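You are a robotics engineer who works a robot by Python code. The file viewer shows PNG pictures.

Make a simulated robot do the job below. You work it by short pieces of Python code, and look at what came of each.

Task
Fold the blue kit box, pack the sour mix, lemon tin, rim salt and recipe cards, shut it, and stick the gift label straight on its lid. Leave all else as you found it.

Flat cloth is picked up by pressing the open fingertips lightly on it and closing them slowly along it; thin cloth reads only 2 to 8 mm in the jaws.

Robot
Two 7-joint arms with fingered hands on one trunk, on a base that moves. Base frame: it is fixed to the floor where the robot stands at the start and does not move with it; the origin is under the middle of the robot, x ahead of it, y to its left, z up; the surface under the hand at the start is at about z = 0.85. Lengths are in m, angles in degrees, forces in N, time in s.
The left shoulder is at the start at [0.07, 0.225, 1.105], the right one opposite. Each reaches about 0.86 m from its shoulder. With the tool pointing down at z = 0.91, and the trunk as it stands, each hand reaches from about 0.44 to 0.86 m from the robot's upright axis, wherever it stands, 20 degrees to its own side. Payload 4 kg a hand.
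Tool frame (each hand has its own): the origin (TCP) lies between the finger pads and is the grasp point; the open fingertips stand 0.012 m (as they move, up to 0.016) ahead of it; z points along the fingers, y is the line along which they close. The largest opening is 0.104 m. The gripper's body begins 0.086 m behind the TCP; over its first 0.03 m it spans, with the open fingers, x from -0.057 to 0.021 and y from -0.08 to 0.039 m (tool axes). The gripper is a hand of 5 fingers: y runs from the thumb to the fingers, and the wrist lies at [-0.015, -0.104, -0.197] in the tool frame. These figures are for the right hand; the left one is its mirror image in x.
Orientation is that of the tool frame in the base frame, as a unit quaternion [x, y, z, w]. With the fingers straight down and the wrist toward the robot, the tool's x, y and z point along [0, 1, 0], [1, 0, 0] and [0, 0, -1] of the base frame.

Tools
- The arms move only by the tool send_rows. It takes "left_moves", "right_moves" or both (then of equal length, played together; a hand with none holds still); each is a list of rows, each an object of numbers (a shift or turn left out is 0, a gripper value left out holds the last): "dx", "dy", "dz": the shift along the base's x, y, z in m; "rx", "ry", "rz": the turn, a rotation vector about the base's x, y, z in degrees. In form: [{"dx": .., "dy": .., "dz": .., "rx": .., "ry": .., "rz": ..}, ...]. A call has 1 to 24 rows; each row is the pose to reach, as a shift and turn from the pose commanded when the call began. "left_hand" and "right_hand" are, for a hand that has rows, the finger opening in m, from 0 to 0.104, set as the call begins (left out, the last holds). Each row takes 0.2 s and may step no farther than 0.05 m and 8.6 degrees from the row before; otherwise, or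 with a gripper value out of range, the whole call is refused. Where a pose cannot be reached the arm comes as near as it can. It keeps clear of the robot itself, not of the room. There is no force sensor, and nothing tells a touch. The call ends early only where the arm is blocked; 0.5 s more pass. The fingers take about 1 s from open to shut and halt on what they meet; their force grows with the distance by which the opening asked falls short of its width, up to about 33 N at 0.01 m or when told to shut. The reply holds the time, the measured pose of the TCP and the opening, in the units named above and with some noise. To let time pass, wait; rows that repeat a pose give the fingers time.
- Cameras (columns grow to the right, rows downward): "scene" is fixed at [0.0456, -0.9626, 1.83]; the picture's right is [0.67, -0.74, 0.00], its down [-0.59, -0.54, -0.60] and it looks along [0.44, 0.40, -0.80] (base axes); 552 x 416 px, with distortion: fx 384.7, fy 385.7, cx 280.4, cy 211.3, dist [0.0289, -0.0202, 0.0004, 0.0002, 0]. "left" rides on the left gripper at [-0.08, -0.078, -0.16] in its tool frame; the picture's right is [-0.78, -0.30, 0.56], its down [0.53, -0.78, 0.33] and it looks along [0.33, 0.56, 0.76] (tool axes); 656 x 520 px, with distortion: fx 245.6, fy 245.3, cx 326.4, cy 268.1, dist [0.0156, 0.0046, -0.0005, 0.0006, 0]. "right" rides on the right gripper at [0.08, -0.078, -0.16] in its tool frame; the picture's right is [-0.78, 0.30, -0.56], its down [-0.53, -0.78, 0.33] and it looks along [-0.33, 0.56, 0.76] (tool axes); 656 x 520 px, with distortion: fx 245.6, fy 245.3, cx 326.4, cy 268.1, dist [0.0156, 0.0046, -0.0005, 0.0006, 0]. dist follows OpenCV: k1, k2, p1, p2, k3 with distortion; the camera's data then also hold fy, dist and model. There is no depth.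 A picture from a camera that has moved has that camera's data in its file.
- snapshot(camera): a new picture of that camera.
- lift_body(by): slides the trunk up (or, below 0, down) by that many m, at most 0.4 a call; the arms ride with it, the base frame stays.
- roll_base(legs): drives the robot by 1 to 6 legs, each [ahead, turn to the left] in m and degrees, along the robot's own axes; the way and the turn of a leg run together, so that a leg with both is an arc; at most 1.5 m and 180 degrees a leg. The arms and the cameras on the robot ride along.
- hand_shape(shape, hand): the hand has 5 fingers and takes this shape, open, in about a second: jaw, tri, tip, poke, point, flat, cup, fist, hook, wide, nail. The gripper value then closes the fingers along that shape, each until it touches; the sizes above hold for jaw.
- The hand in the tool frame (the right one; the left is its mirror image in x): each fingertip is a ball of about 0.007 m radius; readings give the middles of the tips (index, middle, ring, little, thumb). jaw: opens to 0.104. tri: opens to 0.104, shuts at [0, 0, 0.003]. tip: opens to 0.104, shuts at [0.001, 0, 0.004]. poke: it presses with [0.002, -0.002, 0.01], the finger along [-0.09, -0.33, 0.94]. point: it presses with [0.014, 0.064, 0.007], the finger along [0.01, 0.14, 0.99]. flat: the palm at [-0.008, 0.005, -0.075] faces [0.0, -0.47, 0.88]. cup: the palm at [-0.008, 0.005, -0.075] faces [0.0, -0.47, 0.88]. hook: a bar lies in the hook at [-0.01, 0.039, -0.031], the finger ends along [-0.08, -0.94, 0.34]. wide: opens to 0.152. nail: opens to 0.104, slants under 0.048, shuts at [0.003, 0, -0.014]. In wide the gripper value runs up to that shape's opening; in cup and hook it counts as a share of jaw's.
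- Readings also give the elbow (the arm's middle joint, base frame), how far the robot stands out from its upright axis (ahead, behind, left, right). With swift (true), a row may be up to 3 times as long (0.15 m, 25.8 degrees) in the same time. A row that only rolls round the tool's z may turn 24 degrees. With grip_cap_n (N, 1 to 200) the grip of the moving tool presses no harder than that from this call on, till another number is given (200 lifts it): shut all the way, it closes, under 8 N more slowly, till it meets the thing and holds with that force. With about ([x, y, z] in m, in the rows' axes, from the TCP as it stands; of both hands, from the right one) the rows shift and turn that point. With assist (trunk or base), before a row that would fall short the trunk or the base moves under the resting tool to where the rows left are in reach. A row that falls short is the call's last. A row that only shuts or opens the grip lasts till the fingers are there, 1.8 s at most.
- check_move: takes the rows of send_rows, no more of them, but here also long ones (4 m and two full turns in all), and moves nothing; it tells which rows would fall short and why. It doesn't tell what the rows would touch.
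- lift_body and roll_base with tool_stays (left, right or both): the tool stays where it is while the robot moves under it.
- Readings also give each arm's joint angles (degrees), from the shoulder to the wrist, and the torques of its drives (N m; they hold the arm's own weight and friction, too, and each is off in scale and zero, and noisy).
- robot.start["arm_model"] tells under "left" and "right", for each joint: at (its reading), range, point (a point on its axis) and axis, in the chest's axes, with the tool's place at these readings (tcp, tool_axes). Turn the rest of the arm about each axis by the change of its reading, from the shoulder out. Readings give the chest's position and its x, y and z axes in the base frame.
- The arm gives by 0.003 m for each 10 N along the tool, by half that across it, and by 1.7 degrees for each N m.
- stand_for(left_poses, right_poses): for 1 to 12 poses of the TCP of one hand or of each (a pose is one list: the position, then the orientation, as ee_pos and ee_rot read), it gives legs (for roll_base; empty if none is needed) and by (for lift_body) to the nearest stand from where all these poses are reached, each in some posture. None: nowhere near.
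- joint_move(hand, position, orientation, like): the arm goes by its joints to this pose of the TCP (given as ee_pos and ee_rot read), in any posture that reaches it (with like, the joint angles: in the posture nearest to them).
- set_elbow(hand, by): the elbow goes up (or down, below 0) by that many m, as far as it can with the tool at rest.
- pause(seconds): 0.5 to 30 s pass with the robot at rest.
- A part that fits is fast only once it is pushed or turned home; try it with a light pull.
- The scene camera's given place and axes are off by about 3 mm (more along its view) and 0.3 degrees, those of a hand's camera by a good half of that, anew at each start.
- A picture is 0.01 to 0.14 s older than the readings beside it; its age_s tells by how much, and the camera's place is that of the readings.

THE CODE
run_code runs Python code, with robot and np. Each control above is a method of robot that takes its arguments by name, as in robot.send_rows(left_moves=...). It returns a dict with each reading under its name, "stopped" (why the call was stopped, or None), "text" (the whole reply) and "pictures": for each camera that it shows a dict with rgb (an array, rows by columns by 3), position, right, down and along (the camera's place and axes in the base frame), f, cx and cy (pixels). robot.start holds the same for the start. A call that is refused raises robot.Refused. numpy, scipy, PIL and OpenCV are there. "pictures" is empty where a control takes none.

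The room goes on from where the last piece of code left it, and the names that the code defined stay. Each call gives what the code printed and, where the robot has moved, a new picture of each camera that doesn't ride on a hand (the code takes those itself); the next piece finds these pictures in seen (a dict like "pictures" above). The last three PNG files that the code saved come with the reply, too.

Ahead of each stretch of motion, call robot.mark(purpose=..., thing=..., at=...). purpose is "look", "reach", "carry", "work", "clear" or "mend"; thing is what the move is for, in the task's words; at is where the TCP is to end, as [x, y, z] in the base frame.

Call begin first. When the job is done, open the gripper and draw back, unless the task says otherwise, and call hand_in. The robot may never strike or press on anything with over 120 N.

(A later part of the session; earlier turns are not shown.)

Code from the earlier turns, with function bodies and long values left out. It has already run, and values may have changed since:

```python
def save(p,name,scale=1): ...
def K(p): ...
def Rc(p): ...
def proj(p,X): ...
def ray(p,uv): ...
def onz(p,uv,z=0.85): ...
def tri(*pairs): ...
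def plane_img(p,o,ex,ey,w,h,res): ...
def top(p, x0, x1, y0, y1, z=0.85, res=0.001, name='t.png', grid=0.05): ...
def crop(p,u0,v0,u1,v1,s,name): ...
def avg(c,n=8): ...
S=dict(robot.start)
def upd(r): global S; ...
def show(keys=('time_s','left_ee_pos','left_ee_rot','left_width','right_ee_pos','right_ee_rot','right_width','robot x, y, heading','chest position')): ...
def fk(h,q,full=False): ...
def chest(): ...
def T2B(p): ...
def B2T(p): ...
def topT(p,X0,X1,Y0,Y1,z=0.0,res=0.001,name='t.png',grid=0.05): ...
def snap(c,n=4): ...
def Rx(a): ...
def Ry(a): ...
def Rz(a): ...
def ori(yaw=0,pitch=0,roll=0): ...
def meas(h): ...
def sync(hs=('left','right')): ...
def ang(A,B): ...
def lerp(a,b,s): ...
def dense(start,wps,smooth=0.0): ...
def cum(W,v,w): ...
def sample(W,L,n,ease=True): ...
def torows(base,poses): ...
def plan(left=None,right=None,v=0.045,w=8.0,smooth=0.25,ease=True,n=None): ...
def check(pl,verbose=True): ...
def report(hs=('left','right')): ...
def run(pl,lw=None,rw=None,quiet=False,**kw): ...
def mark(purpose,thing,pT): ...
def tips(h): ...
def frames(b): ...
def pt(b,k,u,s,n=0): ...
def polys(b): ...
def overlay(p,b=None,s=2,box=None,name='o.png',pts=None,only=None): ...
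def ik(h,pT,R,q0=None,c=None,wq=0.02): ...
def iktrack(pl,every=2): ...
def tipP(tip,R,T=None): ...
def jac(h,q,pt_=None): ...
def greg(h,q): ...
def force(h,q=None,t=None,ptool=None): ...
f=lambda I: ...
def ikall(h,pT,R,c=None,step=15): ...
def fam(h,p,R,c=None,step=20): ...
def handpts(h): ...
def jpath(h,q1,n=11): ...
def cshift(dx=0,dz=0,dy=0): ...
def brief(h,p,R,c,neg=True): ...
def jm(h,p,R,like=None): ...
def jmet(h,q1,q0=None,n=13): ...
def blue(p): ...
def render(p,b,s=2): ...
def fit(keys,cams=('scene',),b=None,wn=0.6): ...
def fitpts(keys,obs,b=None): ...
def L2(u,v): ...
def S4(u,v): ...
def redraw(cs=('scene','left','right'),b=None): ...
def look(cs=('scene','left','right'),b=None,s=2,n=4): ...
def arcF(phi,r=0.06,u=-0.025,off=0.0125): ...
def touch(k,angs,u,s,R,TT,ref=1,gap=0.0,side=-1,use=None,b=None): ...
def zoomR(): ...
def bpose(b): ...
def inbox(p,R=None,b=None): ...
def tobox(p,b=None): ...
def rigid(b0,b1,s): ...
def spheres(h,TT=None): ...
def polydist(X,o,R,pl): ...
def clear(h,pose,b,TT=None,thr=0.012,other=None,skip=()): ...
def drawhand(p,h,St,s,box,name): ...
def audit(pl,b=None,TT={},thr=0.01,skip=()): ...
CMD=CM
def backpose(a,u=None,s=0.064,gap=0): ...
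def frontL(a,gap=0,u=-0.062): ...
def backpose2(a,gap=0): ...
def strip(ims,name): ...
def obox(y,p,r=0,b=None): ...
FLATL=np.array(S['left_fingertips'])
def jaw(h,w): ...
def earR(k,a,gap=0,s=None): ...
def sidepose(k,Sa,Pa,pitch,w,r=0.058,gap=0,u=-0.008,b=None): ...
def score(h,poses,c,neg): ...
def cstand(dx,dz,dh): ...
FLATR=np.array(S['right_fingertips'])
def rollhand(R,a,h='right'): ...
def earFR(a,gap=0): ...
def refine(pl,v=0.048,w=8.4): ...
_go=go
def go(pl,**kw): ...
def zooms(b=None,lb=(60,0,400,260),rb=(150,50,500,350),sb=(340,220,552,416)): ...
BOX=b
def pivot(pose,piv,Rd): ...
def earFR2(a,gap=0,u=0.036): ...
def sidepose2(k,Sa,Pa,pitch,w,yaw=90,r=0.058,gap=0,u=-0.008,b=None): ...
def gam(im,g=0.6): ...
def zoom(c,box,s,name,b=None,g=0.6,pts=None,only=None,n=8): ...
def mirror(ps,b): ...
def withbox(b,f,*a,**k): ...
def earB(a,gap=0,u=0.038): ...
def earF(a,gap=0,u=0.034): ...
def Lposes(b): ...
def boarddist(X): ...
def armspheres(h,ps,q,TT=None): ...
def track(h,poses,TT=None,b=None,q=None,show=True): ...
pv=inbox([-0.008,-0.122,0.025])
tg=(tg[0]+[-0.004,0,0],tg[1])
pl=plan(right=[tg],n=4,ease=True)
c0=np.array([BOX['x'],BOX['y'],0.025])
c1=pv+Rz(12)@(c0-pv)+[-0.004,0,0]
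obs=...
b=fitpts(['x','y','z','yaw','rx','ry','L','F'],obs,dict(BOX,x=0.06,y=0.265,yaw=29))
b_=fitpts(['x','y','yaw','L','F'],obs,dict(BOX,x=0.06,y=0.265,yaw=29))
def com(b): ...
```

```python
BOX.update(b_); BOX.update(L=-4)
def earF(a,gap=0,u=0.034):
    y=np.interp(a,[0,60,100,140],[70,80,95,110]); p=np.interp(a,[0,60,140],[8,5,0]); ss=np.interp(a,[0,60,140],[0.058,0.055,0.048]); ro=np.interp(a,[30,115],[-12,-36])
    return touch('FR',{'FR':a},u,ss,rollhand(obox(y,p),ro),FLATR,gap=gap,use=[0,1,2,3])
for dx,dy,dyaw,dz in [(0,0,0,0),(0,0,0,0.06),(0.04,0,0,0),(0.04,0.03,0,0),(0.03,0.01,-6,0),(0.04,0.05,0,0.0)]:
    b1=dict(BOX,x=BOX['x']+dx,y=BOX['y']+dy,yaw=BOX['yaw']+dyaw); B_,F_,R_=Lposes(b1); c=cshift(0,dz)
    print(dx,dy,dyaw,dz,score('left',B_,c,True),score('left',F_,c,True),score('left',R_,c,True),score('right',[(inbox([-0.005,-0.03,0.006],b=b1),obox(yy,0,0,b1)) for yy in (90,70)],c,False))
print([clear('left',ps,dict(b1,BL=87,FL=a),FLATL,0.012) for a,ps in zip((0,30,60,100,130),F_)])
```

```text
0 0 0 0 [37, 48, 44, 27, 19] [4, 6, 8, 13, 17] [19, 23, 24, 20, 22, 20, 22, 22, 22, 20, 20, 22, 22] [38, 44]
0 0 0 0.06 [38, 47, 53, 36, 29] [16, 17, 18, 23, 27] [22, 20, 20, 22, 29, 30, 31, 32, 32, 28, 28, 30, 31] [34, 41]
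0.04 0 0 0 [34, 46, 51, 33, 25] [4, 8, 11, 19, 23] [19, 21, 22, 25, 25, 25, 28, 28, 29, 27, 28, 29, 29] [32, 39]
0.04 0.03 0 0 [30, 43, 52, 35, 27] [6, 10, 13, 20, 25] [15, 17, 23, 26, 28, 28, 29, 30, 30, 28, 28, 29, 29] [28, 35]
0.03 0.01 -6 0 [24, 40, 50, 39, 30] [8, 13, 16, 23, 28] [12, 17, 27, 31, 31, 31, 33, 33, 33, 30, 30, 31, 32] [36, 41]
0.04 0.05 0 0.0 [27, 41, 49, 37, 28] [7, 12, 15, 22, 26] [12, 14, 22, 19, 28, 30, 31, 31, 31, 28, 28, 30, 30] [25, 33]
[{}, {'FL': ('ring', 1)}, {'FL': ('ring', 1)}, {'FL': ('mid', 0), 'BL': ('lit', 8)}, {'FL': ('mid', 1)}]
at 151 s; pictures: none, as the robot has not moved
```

```python
Rb=Rz(BOX['yaw'])
op=(CMD['right'][0]+Rb@[0,0.006,0.004],CMD['right'][1])
mark('clear','right side wall of the blue kit box',op[0])
_go({'right':[lerp(CMD['right'],op,0.3),op]},rw=0.05)
print(force('right'),S['right_fingertips'])
look(b=BOX)
zoom('left',(200,70,340,210),7,'a.png',g=0.55)
```

```text
right T [0.1182 0.1498 0.028 ] err mm [-0.2 -0.5 -1. ] ang 0.6 w 0.0321 q [49.0, 13.3, -47.6, 61.2, -101.8, 94.1, 88.2] tq [16.15, -1.21, 4.47, 4.99, 0.81, 0.03, -0.05]
[-0.1 -1.1 -0.5] [[0.0056, 0.0309, 0.0039], [-0.0102, 0.0318, 0.0027], [-0.0282, 0.0297, 0.0014], [-0.0419, 0.0306, -0.0121], [-0.0002, -0.0138, 0.0033]]
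at 152 s; pictures: scene, left.png, right.png, a.png
```

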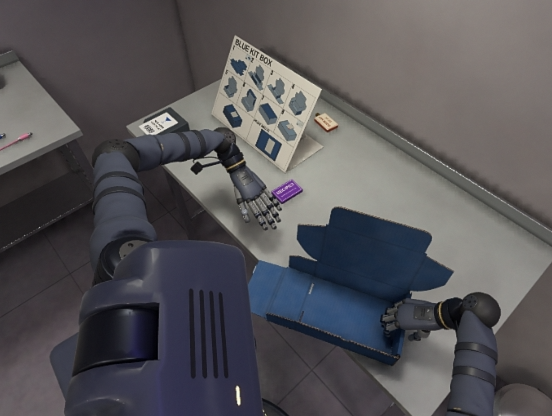

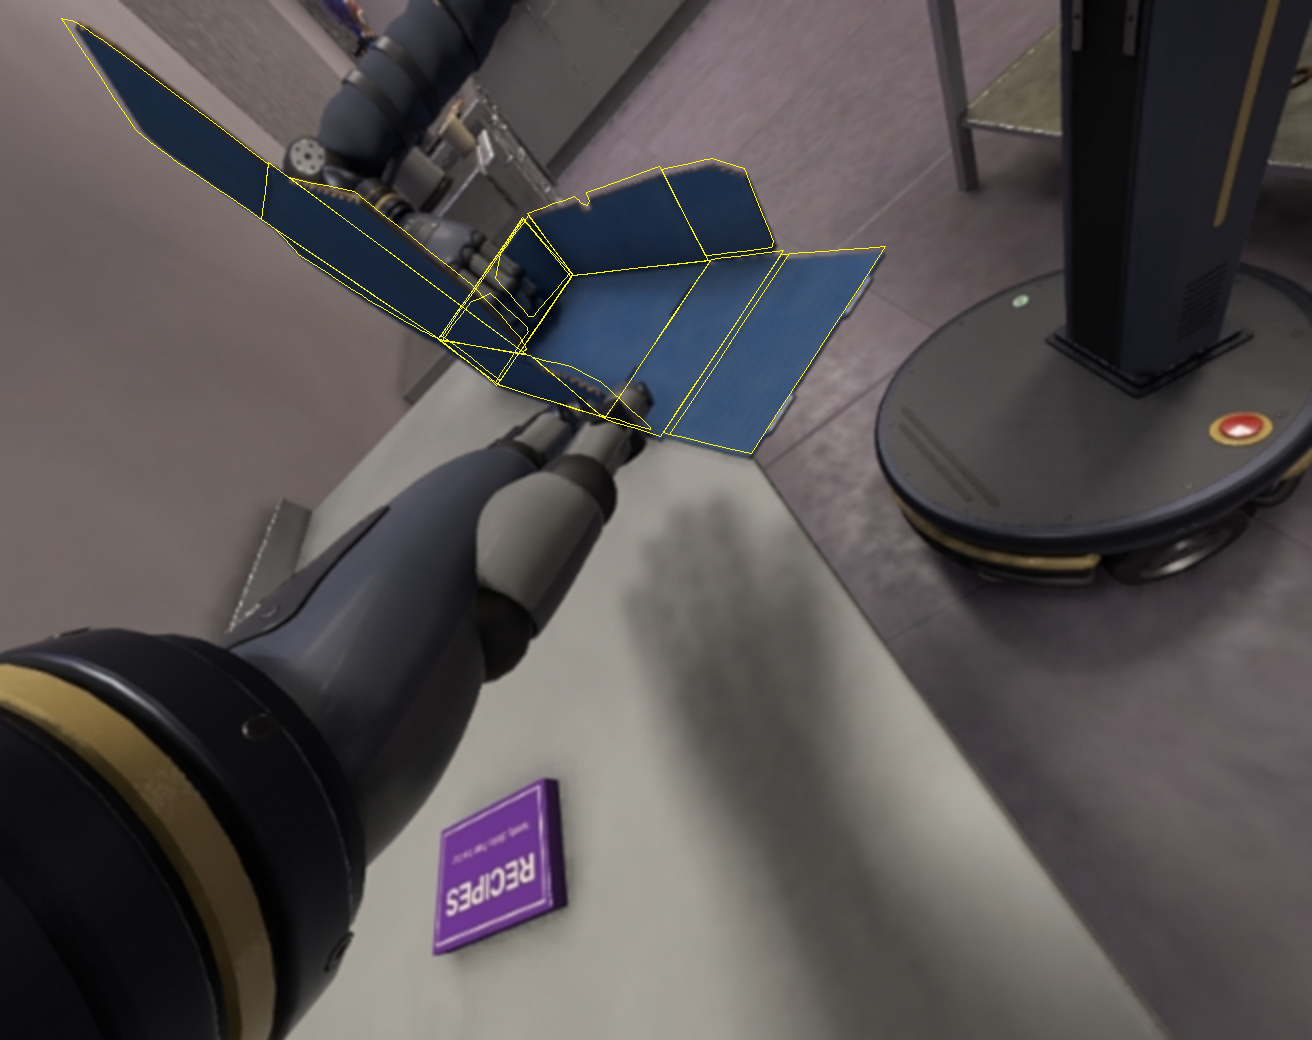

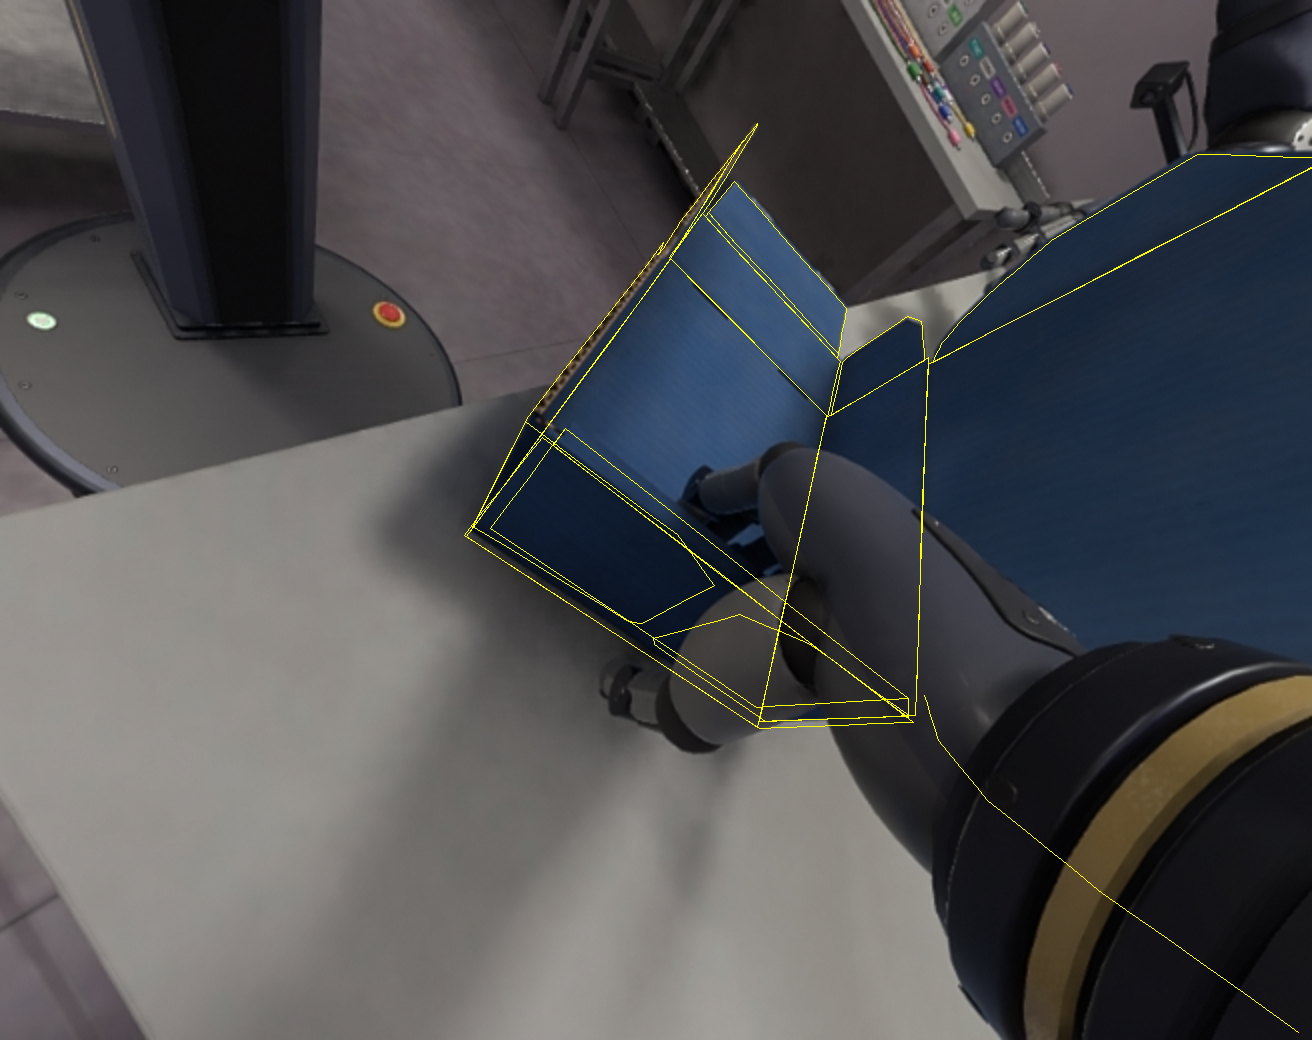

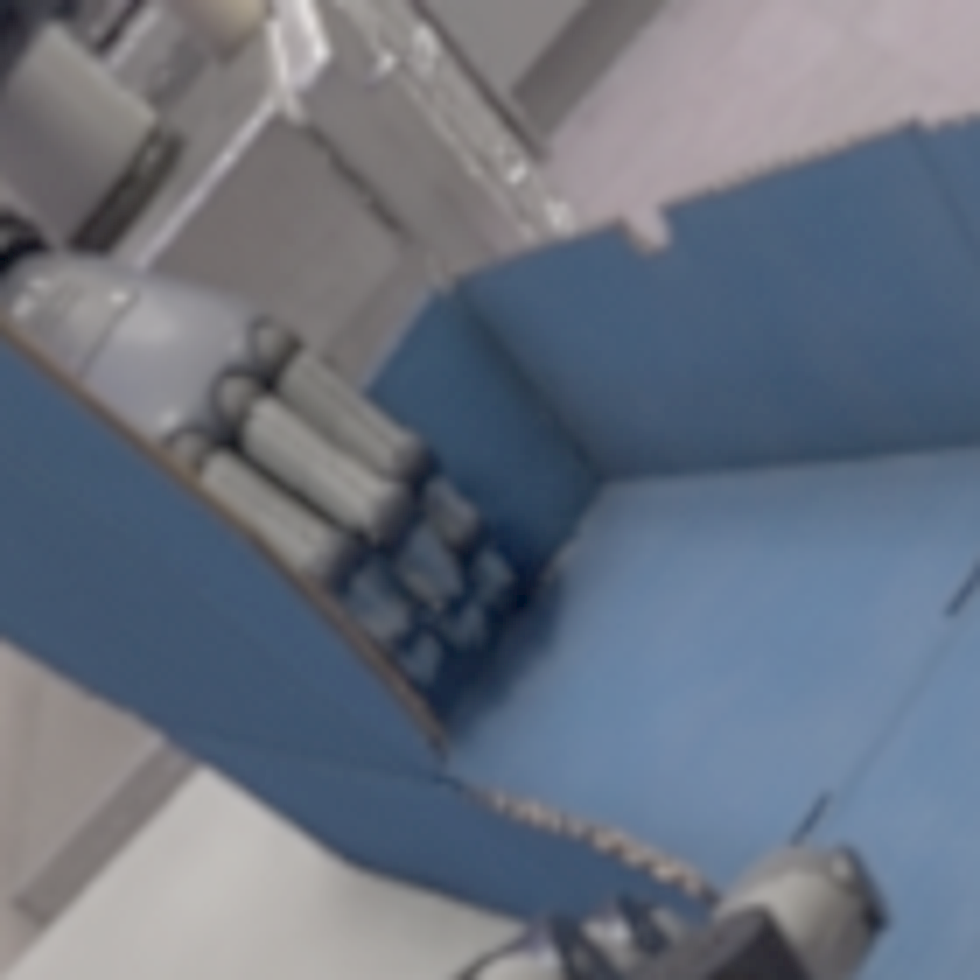

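```python
mark('clear','right side wall of the blue kit box',CMD['right'][0]+[0,0,0.07])
upd(robot.lift_body(by=0.07)); sync(); report()
look(b=BOX)
```

```text
left T [0.0613 0.6701 0.1361] err mm [0. 0. 0.] ang 0.0 w 0.0 q [58.5, 75.3, -83.5, 70.7, 137.2, -75.2, -111.3] tq [9.9, 9.24, 5.46, -0.64, 0.91, -0.32, 0.04]
right T [0.1195 0.1514 0.0977] err mm [0. 0. 0.] ang 0.0 w 0.0506 q [48.8, 13.1, -47.2, 60.9, -102.2, 94.2, 87.9] tq [16.6, -0.33, 4.56, 5.04, 0.81, 0.08, -0.04]
at 153 s; pictures: scene, scene.png, left.png, right.png
```

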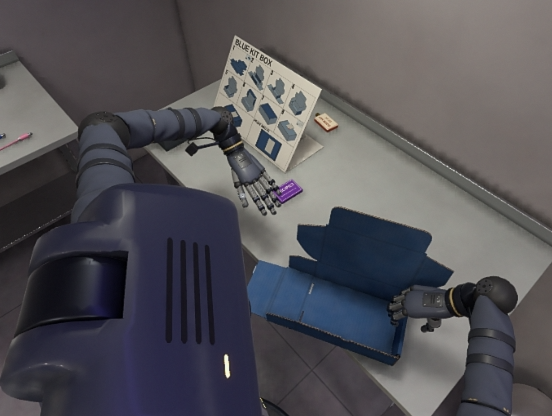

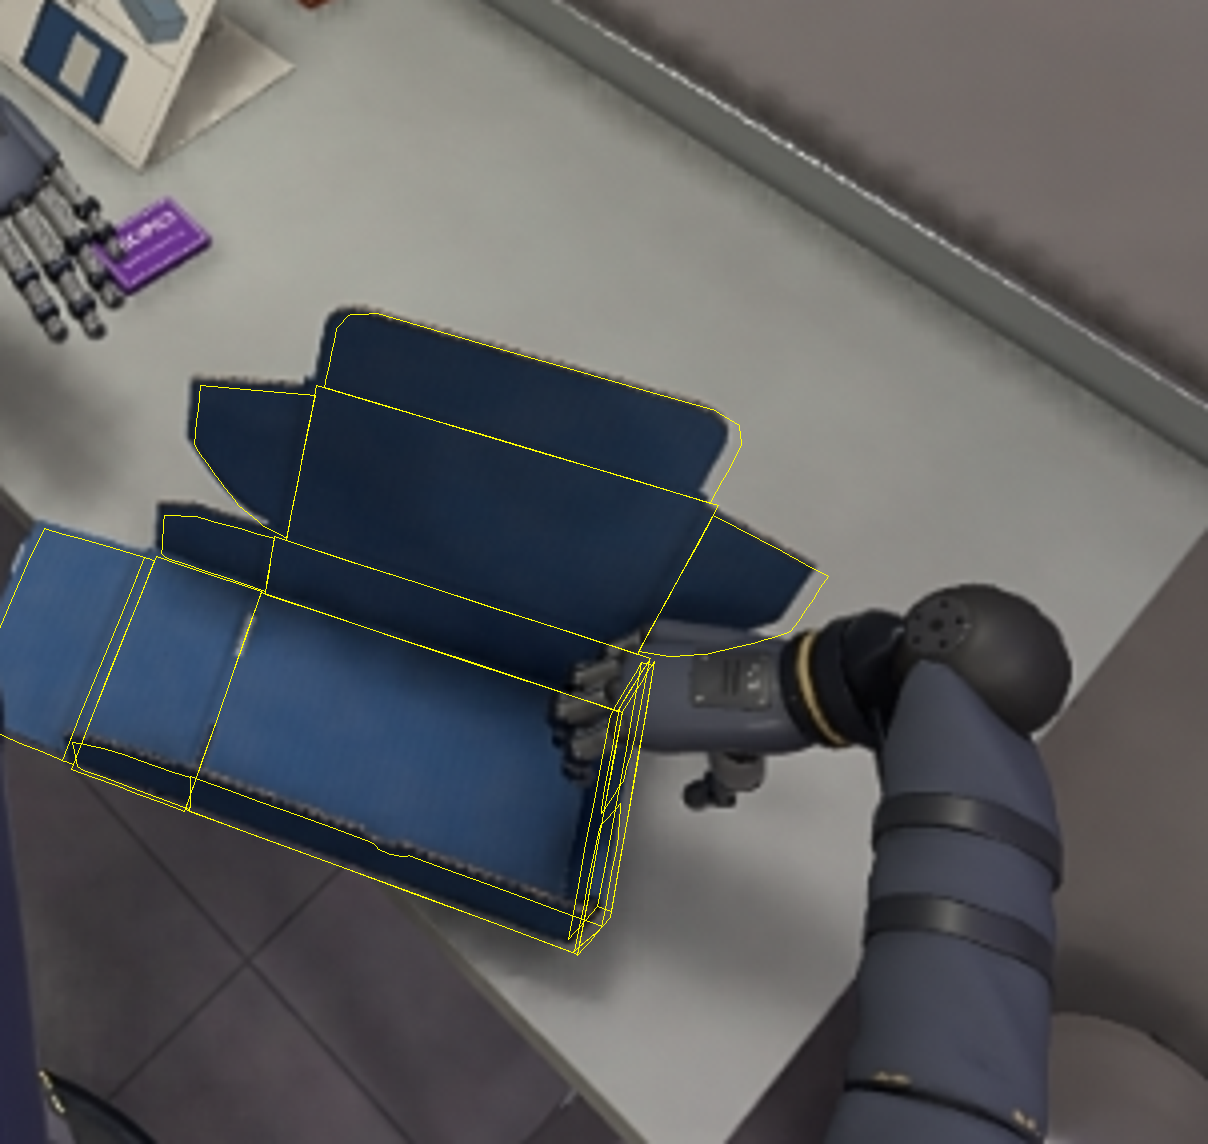

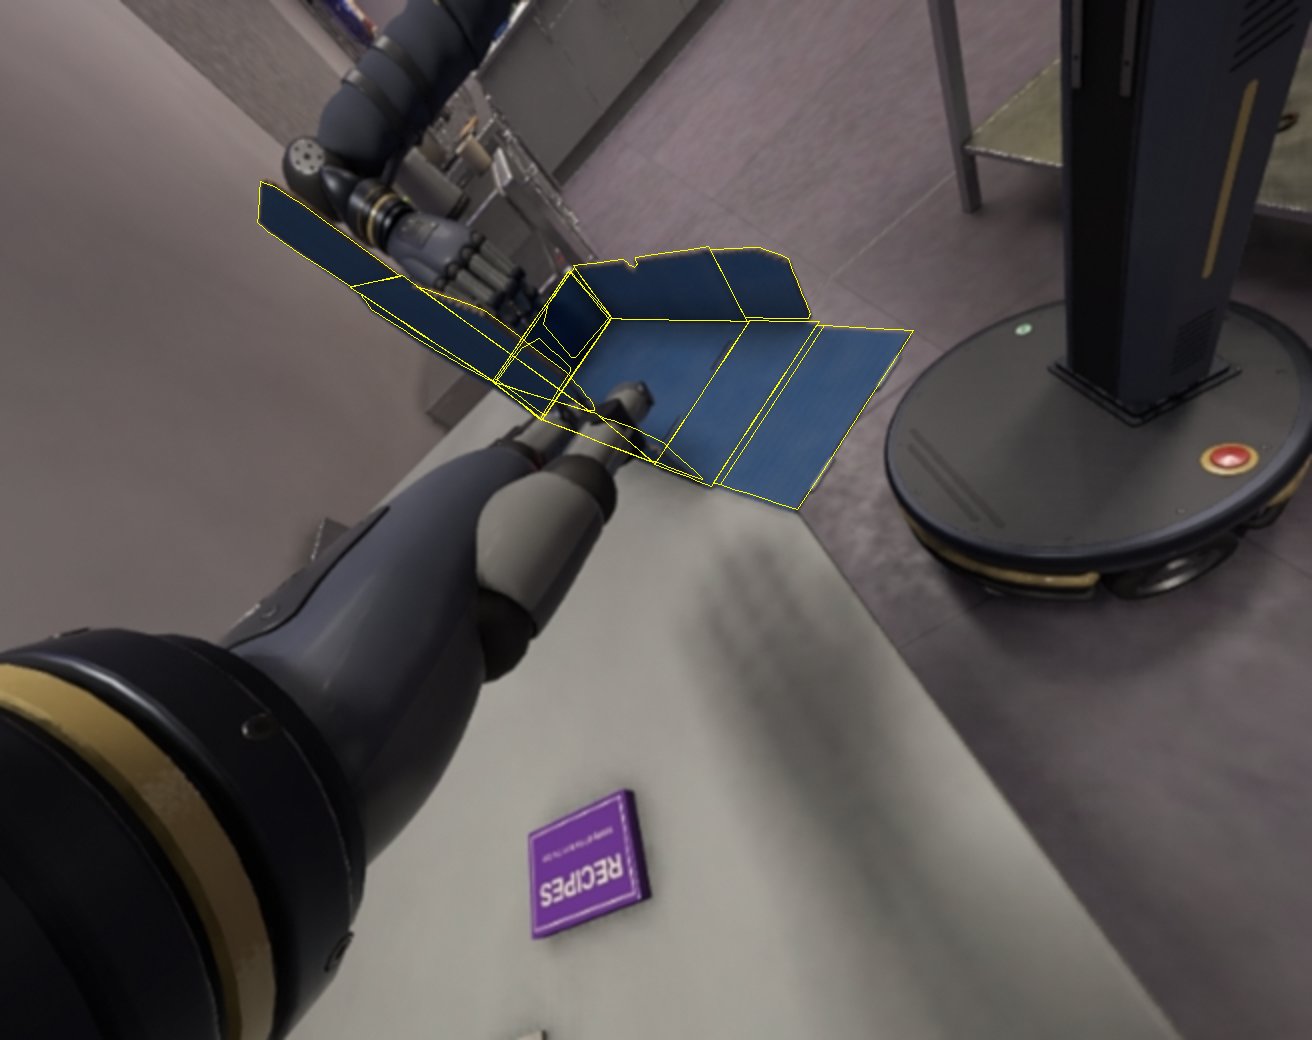

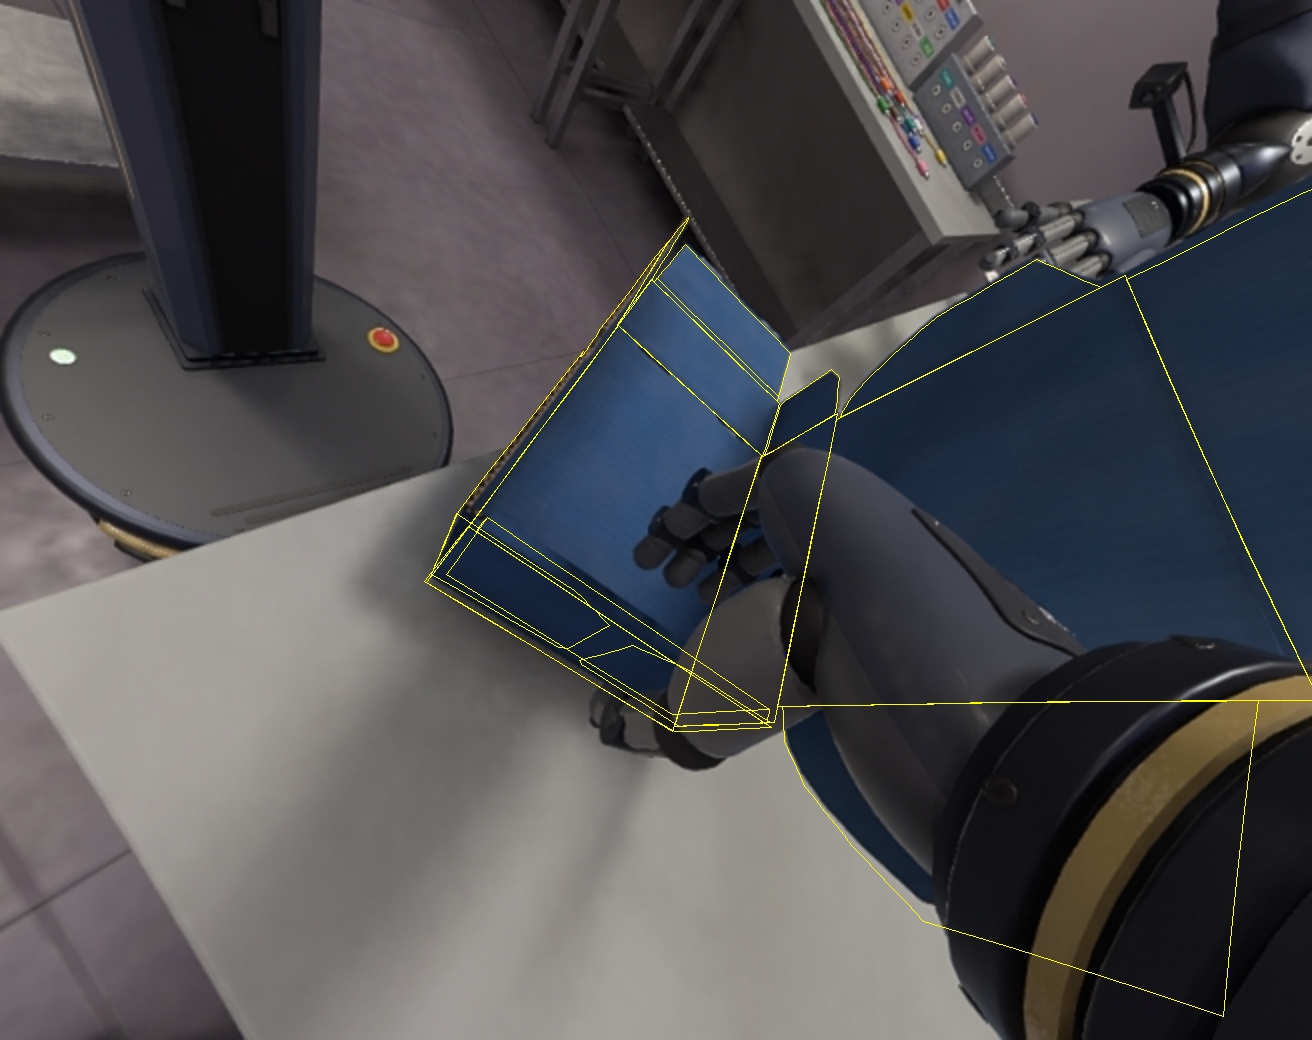

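```python
BOX.update(x=0.0655,y=0.2705,yaw=27.6,F=85.5)
holdR=(inbox([-0.008,-0.036,0.0035]),obox(84,0))
print(np.round(holdR[0],4))
Rup=(inbox([-0.008,-0.075,0.105]),obox(88,0)); Rup2=(inbox([-0.008,-0.04,0.075]),obox(85,0))
EB=lambda a,gap=0: mirror(earB(a,gap),BOX)
EF=lambda a,gap=0: mirror(earF(a,gap),BOX)
Lw=tipP(inbox([0.125,0.235,0.07]),obox(-124,13),FLATL[1])
pl=plan(left=[Lw,EB(0,0.012)],right=[Rup,Rup2,holdR],v=0.03)
print(len(pl['left'])); audit(pl,BOX,thr=0.015)
seq=pl['left'][::3]+[EB(a) for a in (0,30,60,100,130)]
track('left',seq,FLATL,BOX)
for a in (0,30,60,100,130): print(a,clear('left',EB(a),dict(BOX,BL=a),FLATL,0.012,(holdR,None)))
print(check({'left':seq},False)['text'][:100])
```

```text
[0.0751 0.2349 0.0035]
8
left 7 {'BL': ('idx', 12)}
right 1 {'SR': ('thumb', 10), 'PR': ('thumb', 10), 'IR': ('thumb', 12)}
right 2 {'PR': ('thumb', 13), 'IR': ('thumb', 13)}
right 6 {'base': ('mid', -2), 'table': ('mid', 1)}
right 7 {'base': ('ring', -8), 'table': ('mid', -8)}
left 0 [  57   74  -84   69  138  -74 -113] e 0.0 0.0 wrist [0.09 0.8  0.3 ] board 0.263 arm-box LL 0.282
left 1 [  50   63  -84   57  142  -74 -122] e 0.0 0.0 wrist [0.1  0.78 0.22] board 0.220 arm-box LL 0.249
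left 2 [  47   53  -83   47  144  -73 -125] e 0.0 0.0 wrist [0.11 0.74 0.17] board 0.182 arm-box LL 0.204
left 3 [  46   54  -84   52  144  -70 -125] e 0.0 0.0 wrist [0.1  0.73 0.16] board 0.189 arm-box LL 0.197
left 4 [  41   65  -85   75  145  -51 -117] e 0.0 0.0 wrist [0.04 0.7  0.17] board 0.254 arm-box IL 0.172
left 5 [  40   69  -87   89  143  -36 -109] e 0.0 0.0 wrist [-0.    0.67  0.18] board 0.302 arm-box LL 0.148
left 6 [  56   70 -113  106  145   -4  -95] e 0.0 0.0 wrist [-0.06  0.6   0.19] board 0.377 arm-box LL 0.125
left 7 [  64   66 -124  113  160   16  -98] e 0.0 0.0 wrist [-0.08  0.55  0.2 ] board 0.401 arm-box LL 0.114
0 {'BL': ('idx', 4)}
30 {'BL': ('idx', 3)}
60 {'BL': ('mid', 1)}
100 {'BL': ('mid', 0)}
130 {'B': ('lit', 9), 'BL': ('ring', 1)}
every row is in reach
left fingertips at the last pose, as now bent (base frame): [[0.424, -0.74, 0.
at 153 s; pictures: scene
```

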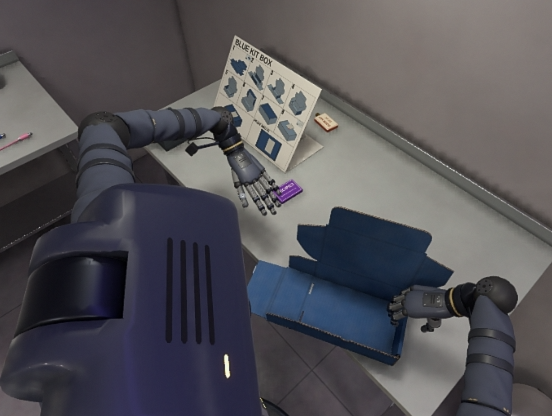

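```python
holdR=(inbox([-0.008,-0.036,0.0055]),obox(84,0))
Rup=(inbox([-0.008,-0.075,0.108]),obox(88,0))
pl=plan(left=[Lw,EB(0,0.012)],right=[Rup,Rup2,(holdR[0]+[0,0,0.02],holdR[1])],v=0.032)
pl['left'].append(pl['left'][-1]); pl['right'].append(holdR)
mark('reach','back-left ear of the blue kit box',EB(0)[0])
go(pl); print(force('right'),force('left'))
look(b=BOX)
```

```text
left T [ 0.0835  0.5875 -0.0034] err mm [ 1.7 -0.1  1.7] ang 0.3 w 0.0 q [46.8, 51.8, -83.2, 46.6, 143.8, -72.7, -125.5] tq [12.57, 9.21, 3.26, -0.71, 0.93, -0.52, 0.04]
right T [0.0734 0.2356 0.015 ] err mm [-1.7  0.7  9.5] ang 0.7 w 0.0502 q [39.6, 7.0, -51.9, 61.1, -108.6, 78.9, 96.4] tq [7.8, 0.14, 0.39, 1.66, -0.96, -0.77, -0.24]
[-2.3 -2.8 17.4] [-0.3 -1.7 -1.5]
at 156 s; pictures: scene, scene.png, left.png, right.png
```

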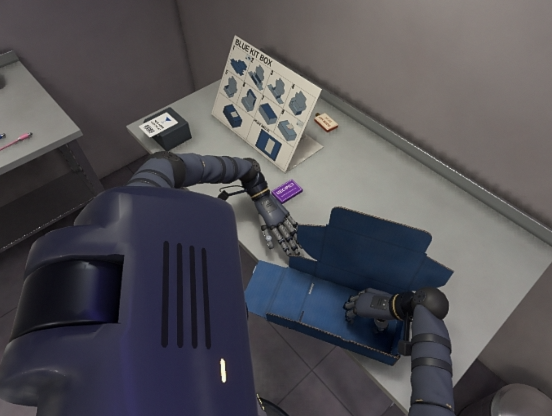

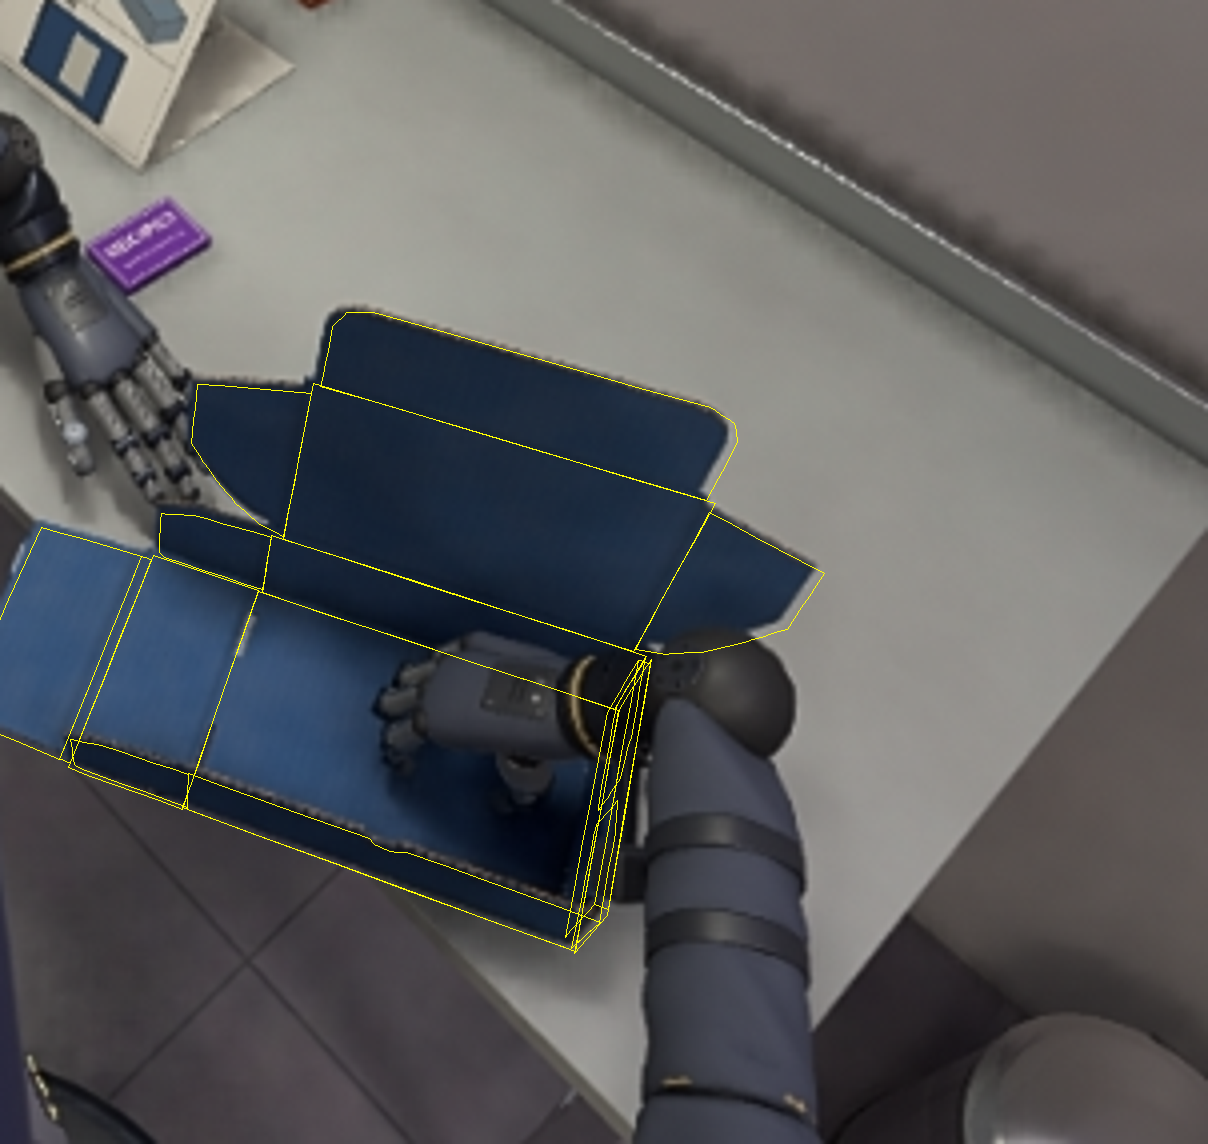

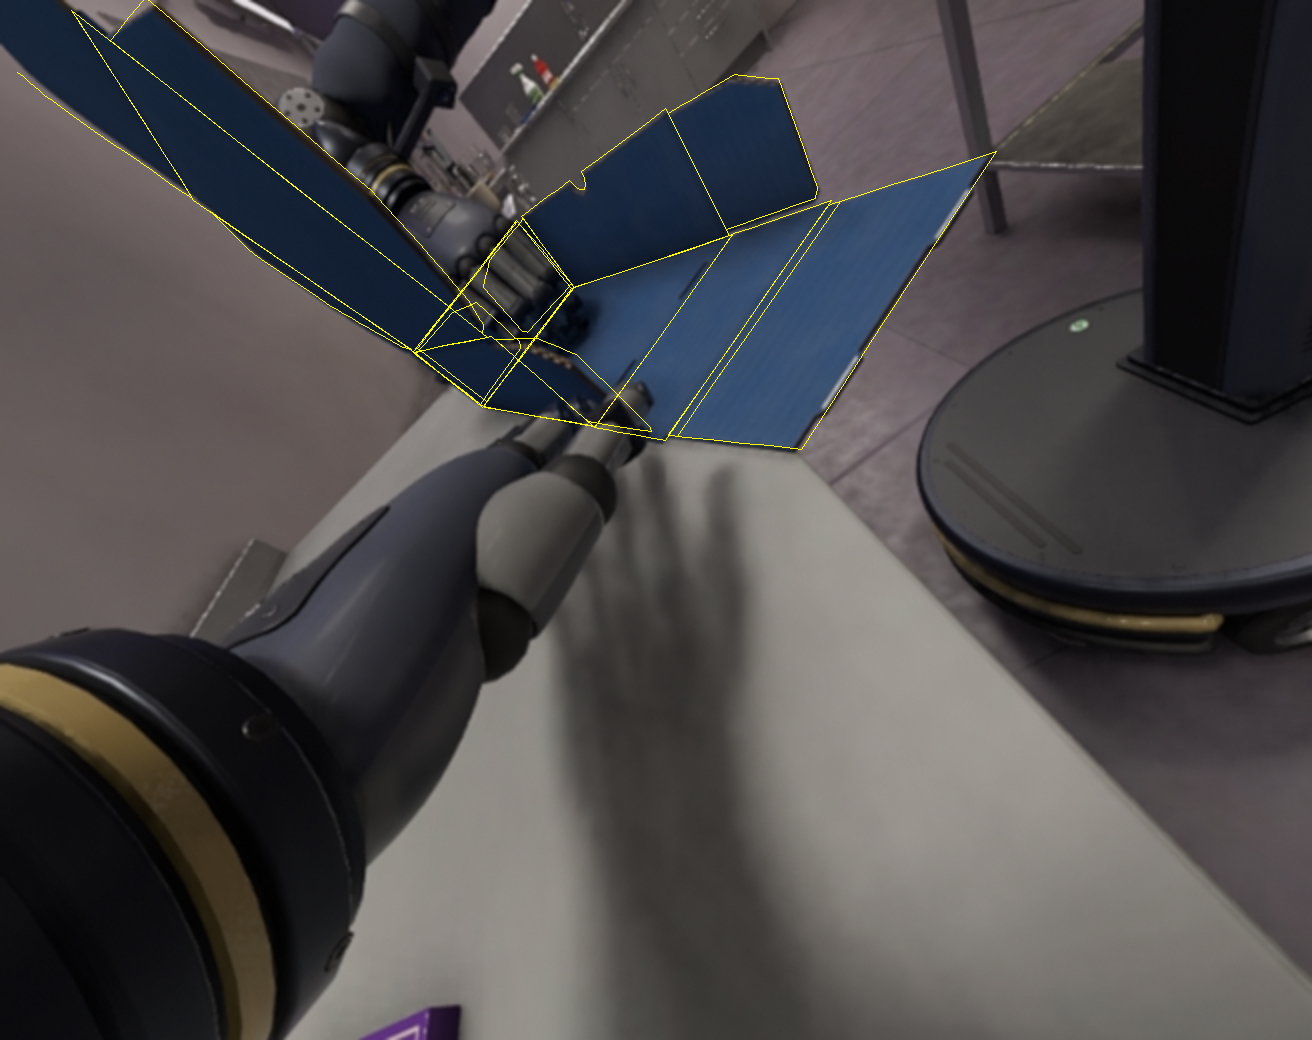

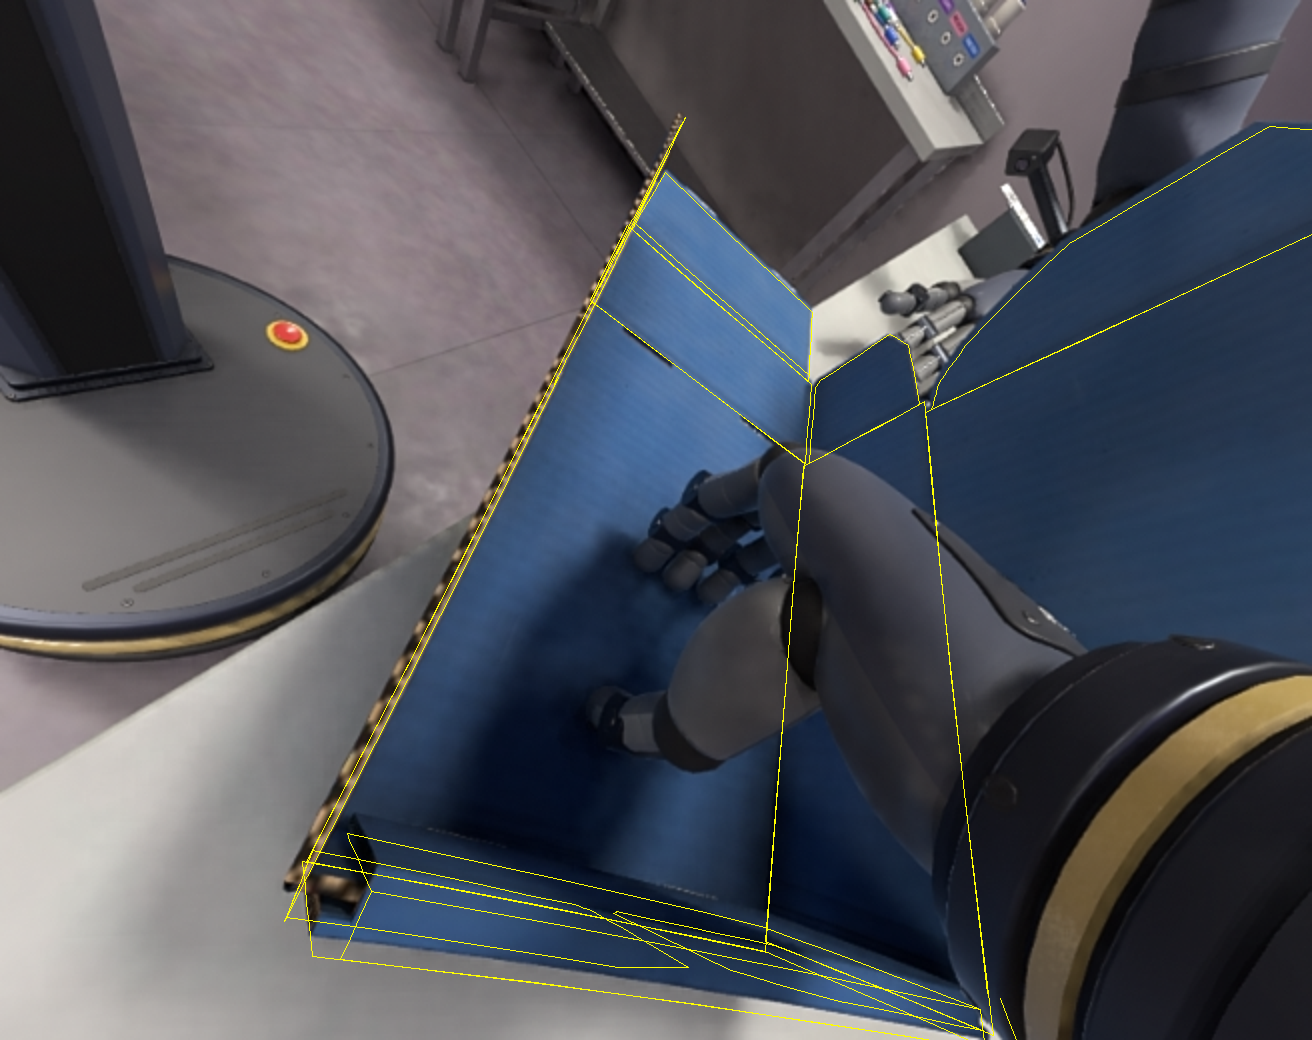

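```python
BOX.update(y=0.272)
plB=plan(left=[EB(a) for a in (0,20,40,60,80,100,116,131)],v=0.022,w=6)
m1=tipP(inbox([0.005,0.20,0.045]),obox(-88,9),FLATL[1])
m2=tipP(inbox([-0.085,0.238,0.042]),obox(-76,8),FLATL[1])
save=CMD['left']; CMD['left']=plB['left'][-1]
plC=plan(left=[EB(105),EB(85,0.004),m1,m2,EF(0,0.012)],v=0.035,w=7)
CMD['left']=save
print(len(plB['left']),len(plC['left']))
audit({'left':plC['left'][3:]},dict(BOX,BL=87),thr=0.012)
seq=plB['left'][::2]+plC['left'][::2]+[EF(a) for a in (0,30,60,100,130)]
print(len(seq)); print(check({'left':seq},False)['text'][:300])
track('left',seq,FLATL,BOX)
```

```text
12 11
17
every row is in reach
left fingertips at the last pose, as now bent (base frame): [[0.359, -0.749, 0.885], [0.38, -0.763, 0.892], [0.397, -0.758, 0.908], [0.413, -0.741, 0.931], [0.331, -0.703, 0.892]]
left 0 [  46   54  -83   51  144  -70 -124] e 0.0 0.0 wrist [0.1  0.73 0.16] board 0.188 arm-box LL 0.197
left 1 [  42   63  -84   69  145  -56 -119] e 0.0 0.0 wrist [0.05 0.71 0.17] board 0.238 arm-box IL 0.178
left 2 [  40   68  -86   84  143  -41 -112] e 0.0 0.0 wrist [0.01 0.68 0.18] board 0.287 arm-box LL 0.156
left 3 [  41   71  -91   97  140  -23 -100] e 0.0 0.0 wrist [-0.03  0.64  0.19] board 0.339 arm-box LL 0.136
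left 4 [  58   70 -114  107  142   -3  -91] e 0.0 0.0 wrist [-0.06  0.6   0.19] board 0.379 arm-box LL 0.123
left 5 [  66   66 -127  112  156   14  -94] e 0.0 0.0 wrist [-0.08  0.56  0.2 ] board 0.398 arm-box LL 0.114
left 6 [  66   66 -126  112  154   11  -94] e 0.0 0.0 wrist [-0.08  0.57  0.2 ] board 0.395 arm-box LL 0.116
left 7 [  55   72 -111  103  157  -12 -110] e 0.0 0.0 wrist [-0.06  0.63  0.19] board 0.362 arm-box LL 0.137
left 8 [   4   80  -65  110  164   -8 -124] e 0.0 0.0 wrist [-0.14  0.65  0.19] board 0.394 arm-box IL 0.182
left 9 [ -3  84 -72 118  92  15 -52] e 0.0 0.0 wrist [-0.22  0.63  0.19] board 0.441 arm-box IL 0.199
left 10 [ -8  77 -79 125 116  34 -86] e 0.0 0.0 wrist [-0.29  0.57  0.19] board 0.505 arm-box IL 0.203
left 11 [  -9   68  -81  126  121   45 -101] e 0.0 0.0 wrist [-0.32  0.52  0.18] board 0.539 arm-box IL 0.203
left 12 [  -8   69  -81  126  123   44 -101] e 0.0 0.0 wrist [-0.31  0.53  0.18] board 0.528 arm-box IL 0.197
left 13 [   0   76  -78  125  131   31 -103] e 0.0 0.0 wrist [-0.24  0.56  0.19] board 0.475 arm-box IL 0.176
left 14 [  11   76  -80  124  144   27 -121] e 0.0 0.0 wrist [-0.2   0.56  0.2 ] board 0.453 arm-box IL 0.164
left 15 [  36   73  -96  119  162   18 -151] e 0.0 0.0 wrist [-0.13  0.56  0.2 ] board 0.442 arm-box FL 0.155
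left 16 [  62   66 -120  115  164   13 -155] e 0.0 0.0 wrist [-0.09  0.55  0.21] board 0.427 arm-box LL 0.115
at 156 s; pictures: scene
```

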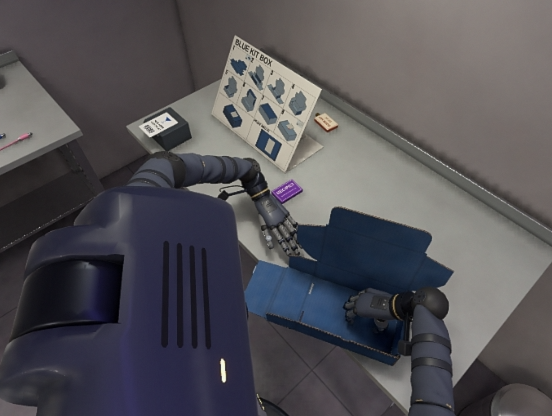

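```python
def earB(a,gap=0,u=0.036):
    y=np.interp(a,[0,60,100,140],[124,108,90,74]); p=np.interp(a,[0,50,90,140],[14,-4,-18,-24]); ss=np.interp(a,[0,60,140],[0.064,0.058,0.056])
    return touch('BR',{'BR':a},u,ss,obox(y,p),FLATR,gap=gap,use=[0,1,2,3])
def earF(a,gap=0,u=0.03):
    y=np.interp(a,[0,60,100,140],[70,80,95,110]); p=np.interp(a,[0,60,140],[-20,-22,-24]); ss=np.interp(a,[0,60,140],[0.058,0.055,0.05]); ro=np.interp(a,[30,115],[-6,-26])
    return touch('FR',{'FR':a},u,ss,rollhand(obox(y,p),ro),FLATR,gap=gap,use=[0,1,2,3])
for a in (0,30,60,80,100,115,130): print(a,clear('left',EB(a),dict(BOX,BL=a),FLATL,0.02,(holdR,None)))
for a in (0,30,60,80,100,115,130): print(a,clear('left',EF(a),dict(BOX,BL=87,FL=a),FLATL,0.02,(holdR,None)))
plB=plan(left=[EB(a) for a in (0,20,40,60,80,100,116,131)],v=0.022,w=6)
m1=tipP(inbox([0.005,0.20,0.042]),obox(-86,-18),FLATL[1])
m2=tipP(inbox([-0.085,0.238,0.038]),obox(-75,-20),FLATL[1])
save=CMD['left']; CMD['left']=plB['left'][-1]
plC=plan(left=[EB(105),EB(85,0.004),m1,m2,EF(0,0.012)],v=0.035,w=7)
CMD['left']=save
audit({'left':plC['left'][3:]},dict(BOX,BL=87),thr=0.012)
seq=plB['left'][::2]+plC['left'][::2]+[EF(a) for a in (0,30,60,100,130)]
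track('left',seq,FLATL,BOX)
```

```text
0 {'BL': ('idx', 4)}
30 {'BL': ('idx', 4)}
60 {'BL': ('mid', 1)}
80 {'BL': ('mid', 1), 'LL': ('palm', 19)}
100 {'B': ('lit', 17), 'BL': ('mid', 1), 'LL': ('link', 13)}
115 {'B': ('lit', 10), 'BL': ('ring', 1), 'L': ('link', 17), 'LL': ('link', 10)}
130 {'B': ('lit', 6), 'BL': ('ring', 1), 'L': ('link', 11), 'LL': ('link', 8)}
0 {'FL': ('lit', 7)}
30 {'FL': ('link', 4)}
60 {'FL': ('ring', 1)}
80 {'FL': ('ring', 1), 'BL': ('ring', 16)}
100 {'FL': ('mid', 1), 'BL': ('lit', -3)}
115 {'FL': ('mid', 1), 'BL': ('link', 13)}
130 {'FL': ('mid', 1)}
left 0 [  46   54  -83   51  144  -70 -124] e 0.0 0.0 wrist [0.1  0.73 0.16] board 0.189 arm-box LL 0.196
left 1 [  46   66  -87   77  136  -50 -109] e 0.0 0.0 wrist [0.05 0.7  0.19] board 0.255 arm-box LL 0.165
left 2 [ 51  72 -94  96 115 -36 -81] e 0.0 0.0 wrist [0.01 0.64 0.23] board 0.319 arm-box LL 0.122
left 3 [ 53  72 -94 109  83 -36 -40] e 0.0 0.0 wrist [-0.01  0.59  0.25] board 0.367 arm-box LL 0.089
left 4 [ 52  69 -92 116  63 -44  -9] e 0.0 0.0 wrist [-0.03  0.54  0.27] board 0.396 arm-box LL 0.073
left 5 [ 51  64 -89 119  54 -54  12] e 0.0 0.0 wrist [-0.03  0.49  0.28] board 0.408 arm-box LL 0.068
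left 6 [ 51  60 -88 120  51 -59  21] e 0.0 0.0 wrist [-0.03  0.47  0.29] board 0.412 arm-box LL 0.069
left 7 [ 51  62 -89 119  52 -57  16] e 0.0 0.0 wrist [-0.03  0.48  0.28] board 0.409 arm-box LL 0.068
left 8 [ 51  69 -91 117  61 -46  -7] e 0.0 0.0 wrist [-0.03  0.53  0.27] board 0.397 arm-box LL 0.074
left 9 [ 47  79 -93 124  55 -40  -1] e 0.0 0.0 wrist [-0.08  0.57  0.28] board 0.394 arm-box LL 0.133
left 10 [ 40  84 -95 133  35 -40  21] e 0.0 0.0 wrist [-0.15  0.56  0.28] board 0.431 arm-box LL 0.188
left 11 [ 30  81 -97 141  13 -49  43] e 0.0 0.0 wrist [-0.21  0.53  0.28] board 0.484 arm-box FL 0.215
left 12 [ 25  67 -98 143   2 -66  51] e 0.0 0.0 wrist [-0.24  0.47  0.27] board 0.532 arm-box FL 0.202
left 13 [ 25  66 -97 142   3 -68  51] e 0.0 0.0 wrist [-0.23  0.46  0.27] board 0.530 arm-box FL 0.197
left 14 [ 34  73 -95 139  18 -58  37] e 0.0 0.0 wrist [-0.18  0.5   0.27] board 0.479 arm-box FL 0.189
left 15 [ 42  70 -94 134  28 -58  21] e 0.0 0.0 wrist [-0.13  0.49  0.28] board 0.454 arm-box LL 0.159
left 16 [ 51  64 -95 128  36 -57  -4] e 0.0 0.0 wrist [-0.08  0.48  0.28] board 0.464 arm-box LL 0.113
left 17 [ 55  60 -97 124  40 -56 -18] e 0.0 0.0 wrist [-0.06  0.46  0.28] board 0.473 arm-box LL 0.094
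at 156 s; pictures: none, as the robot has not moved
```

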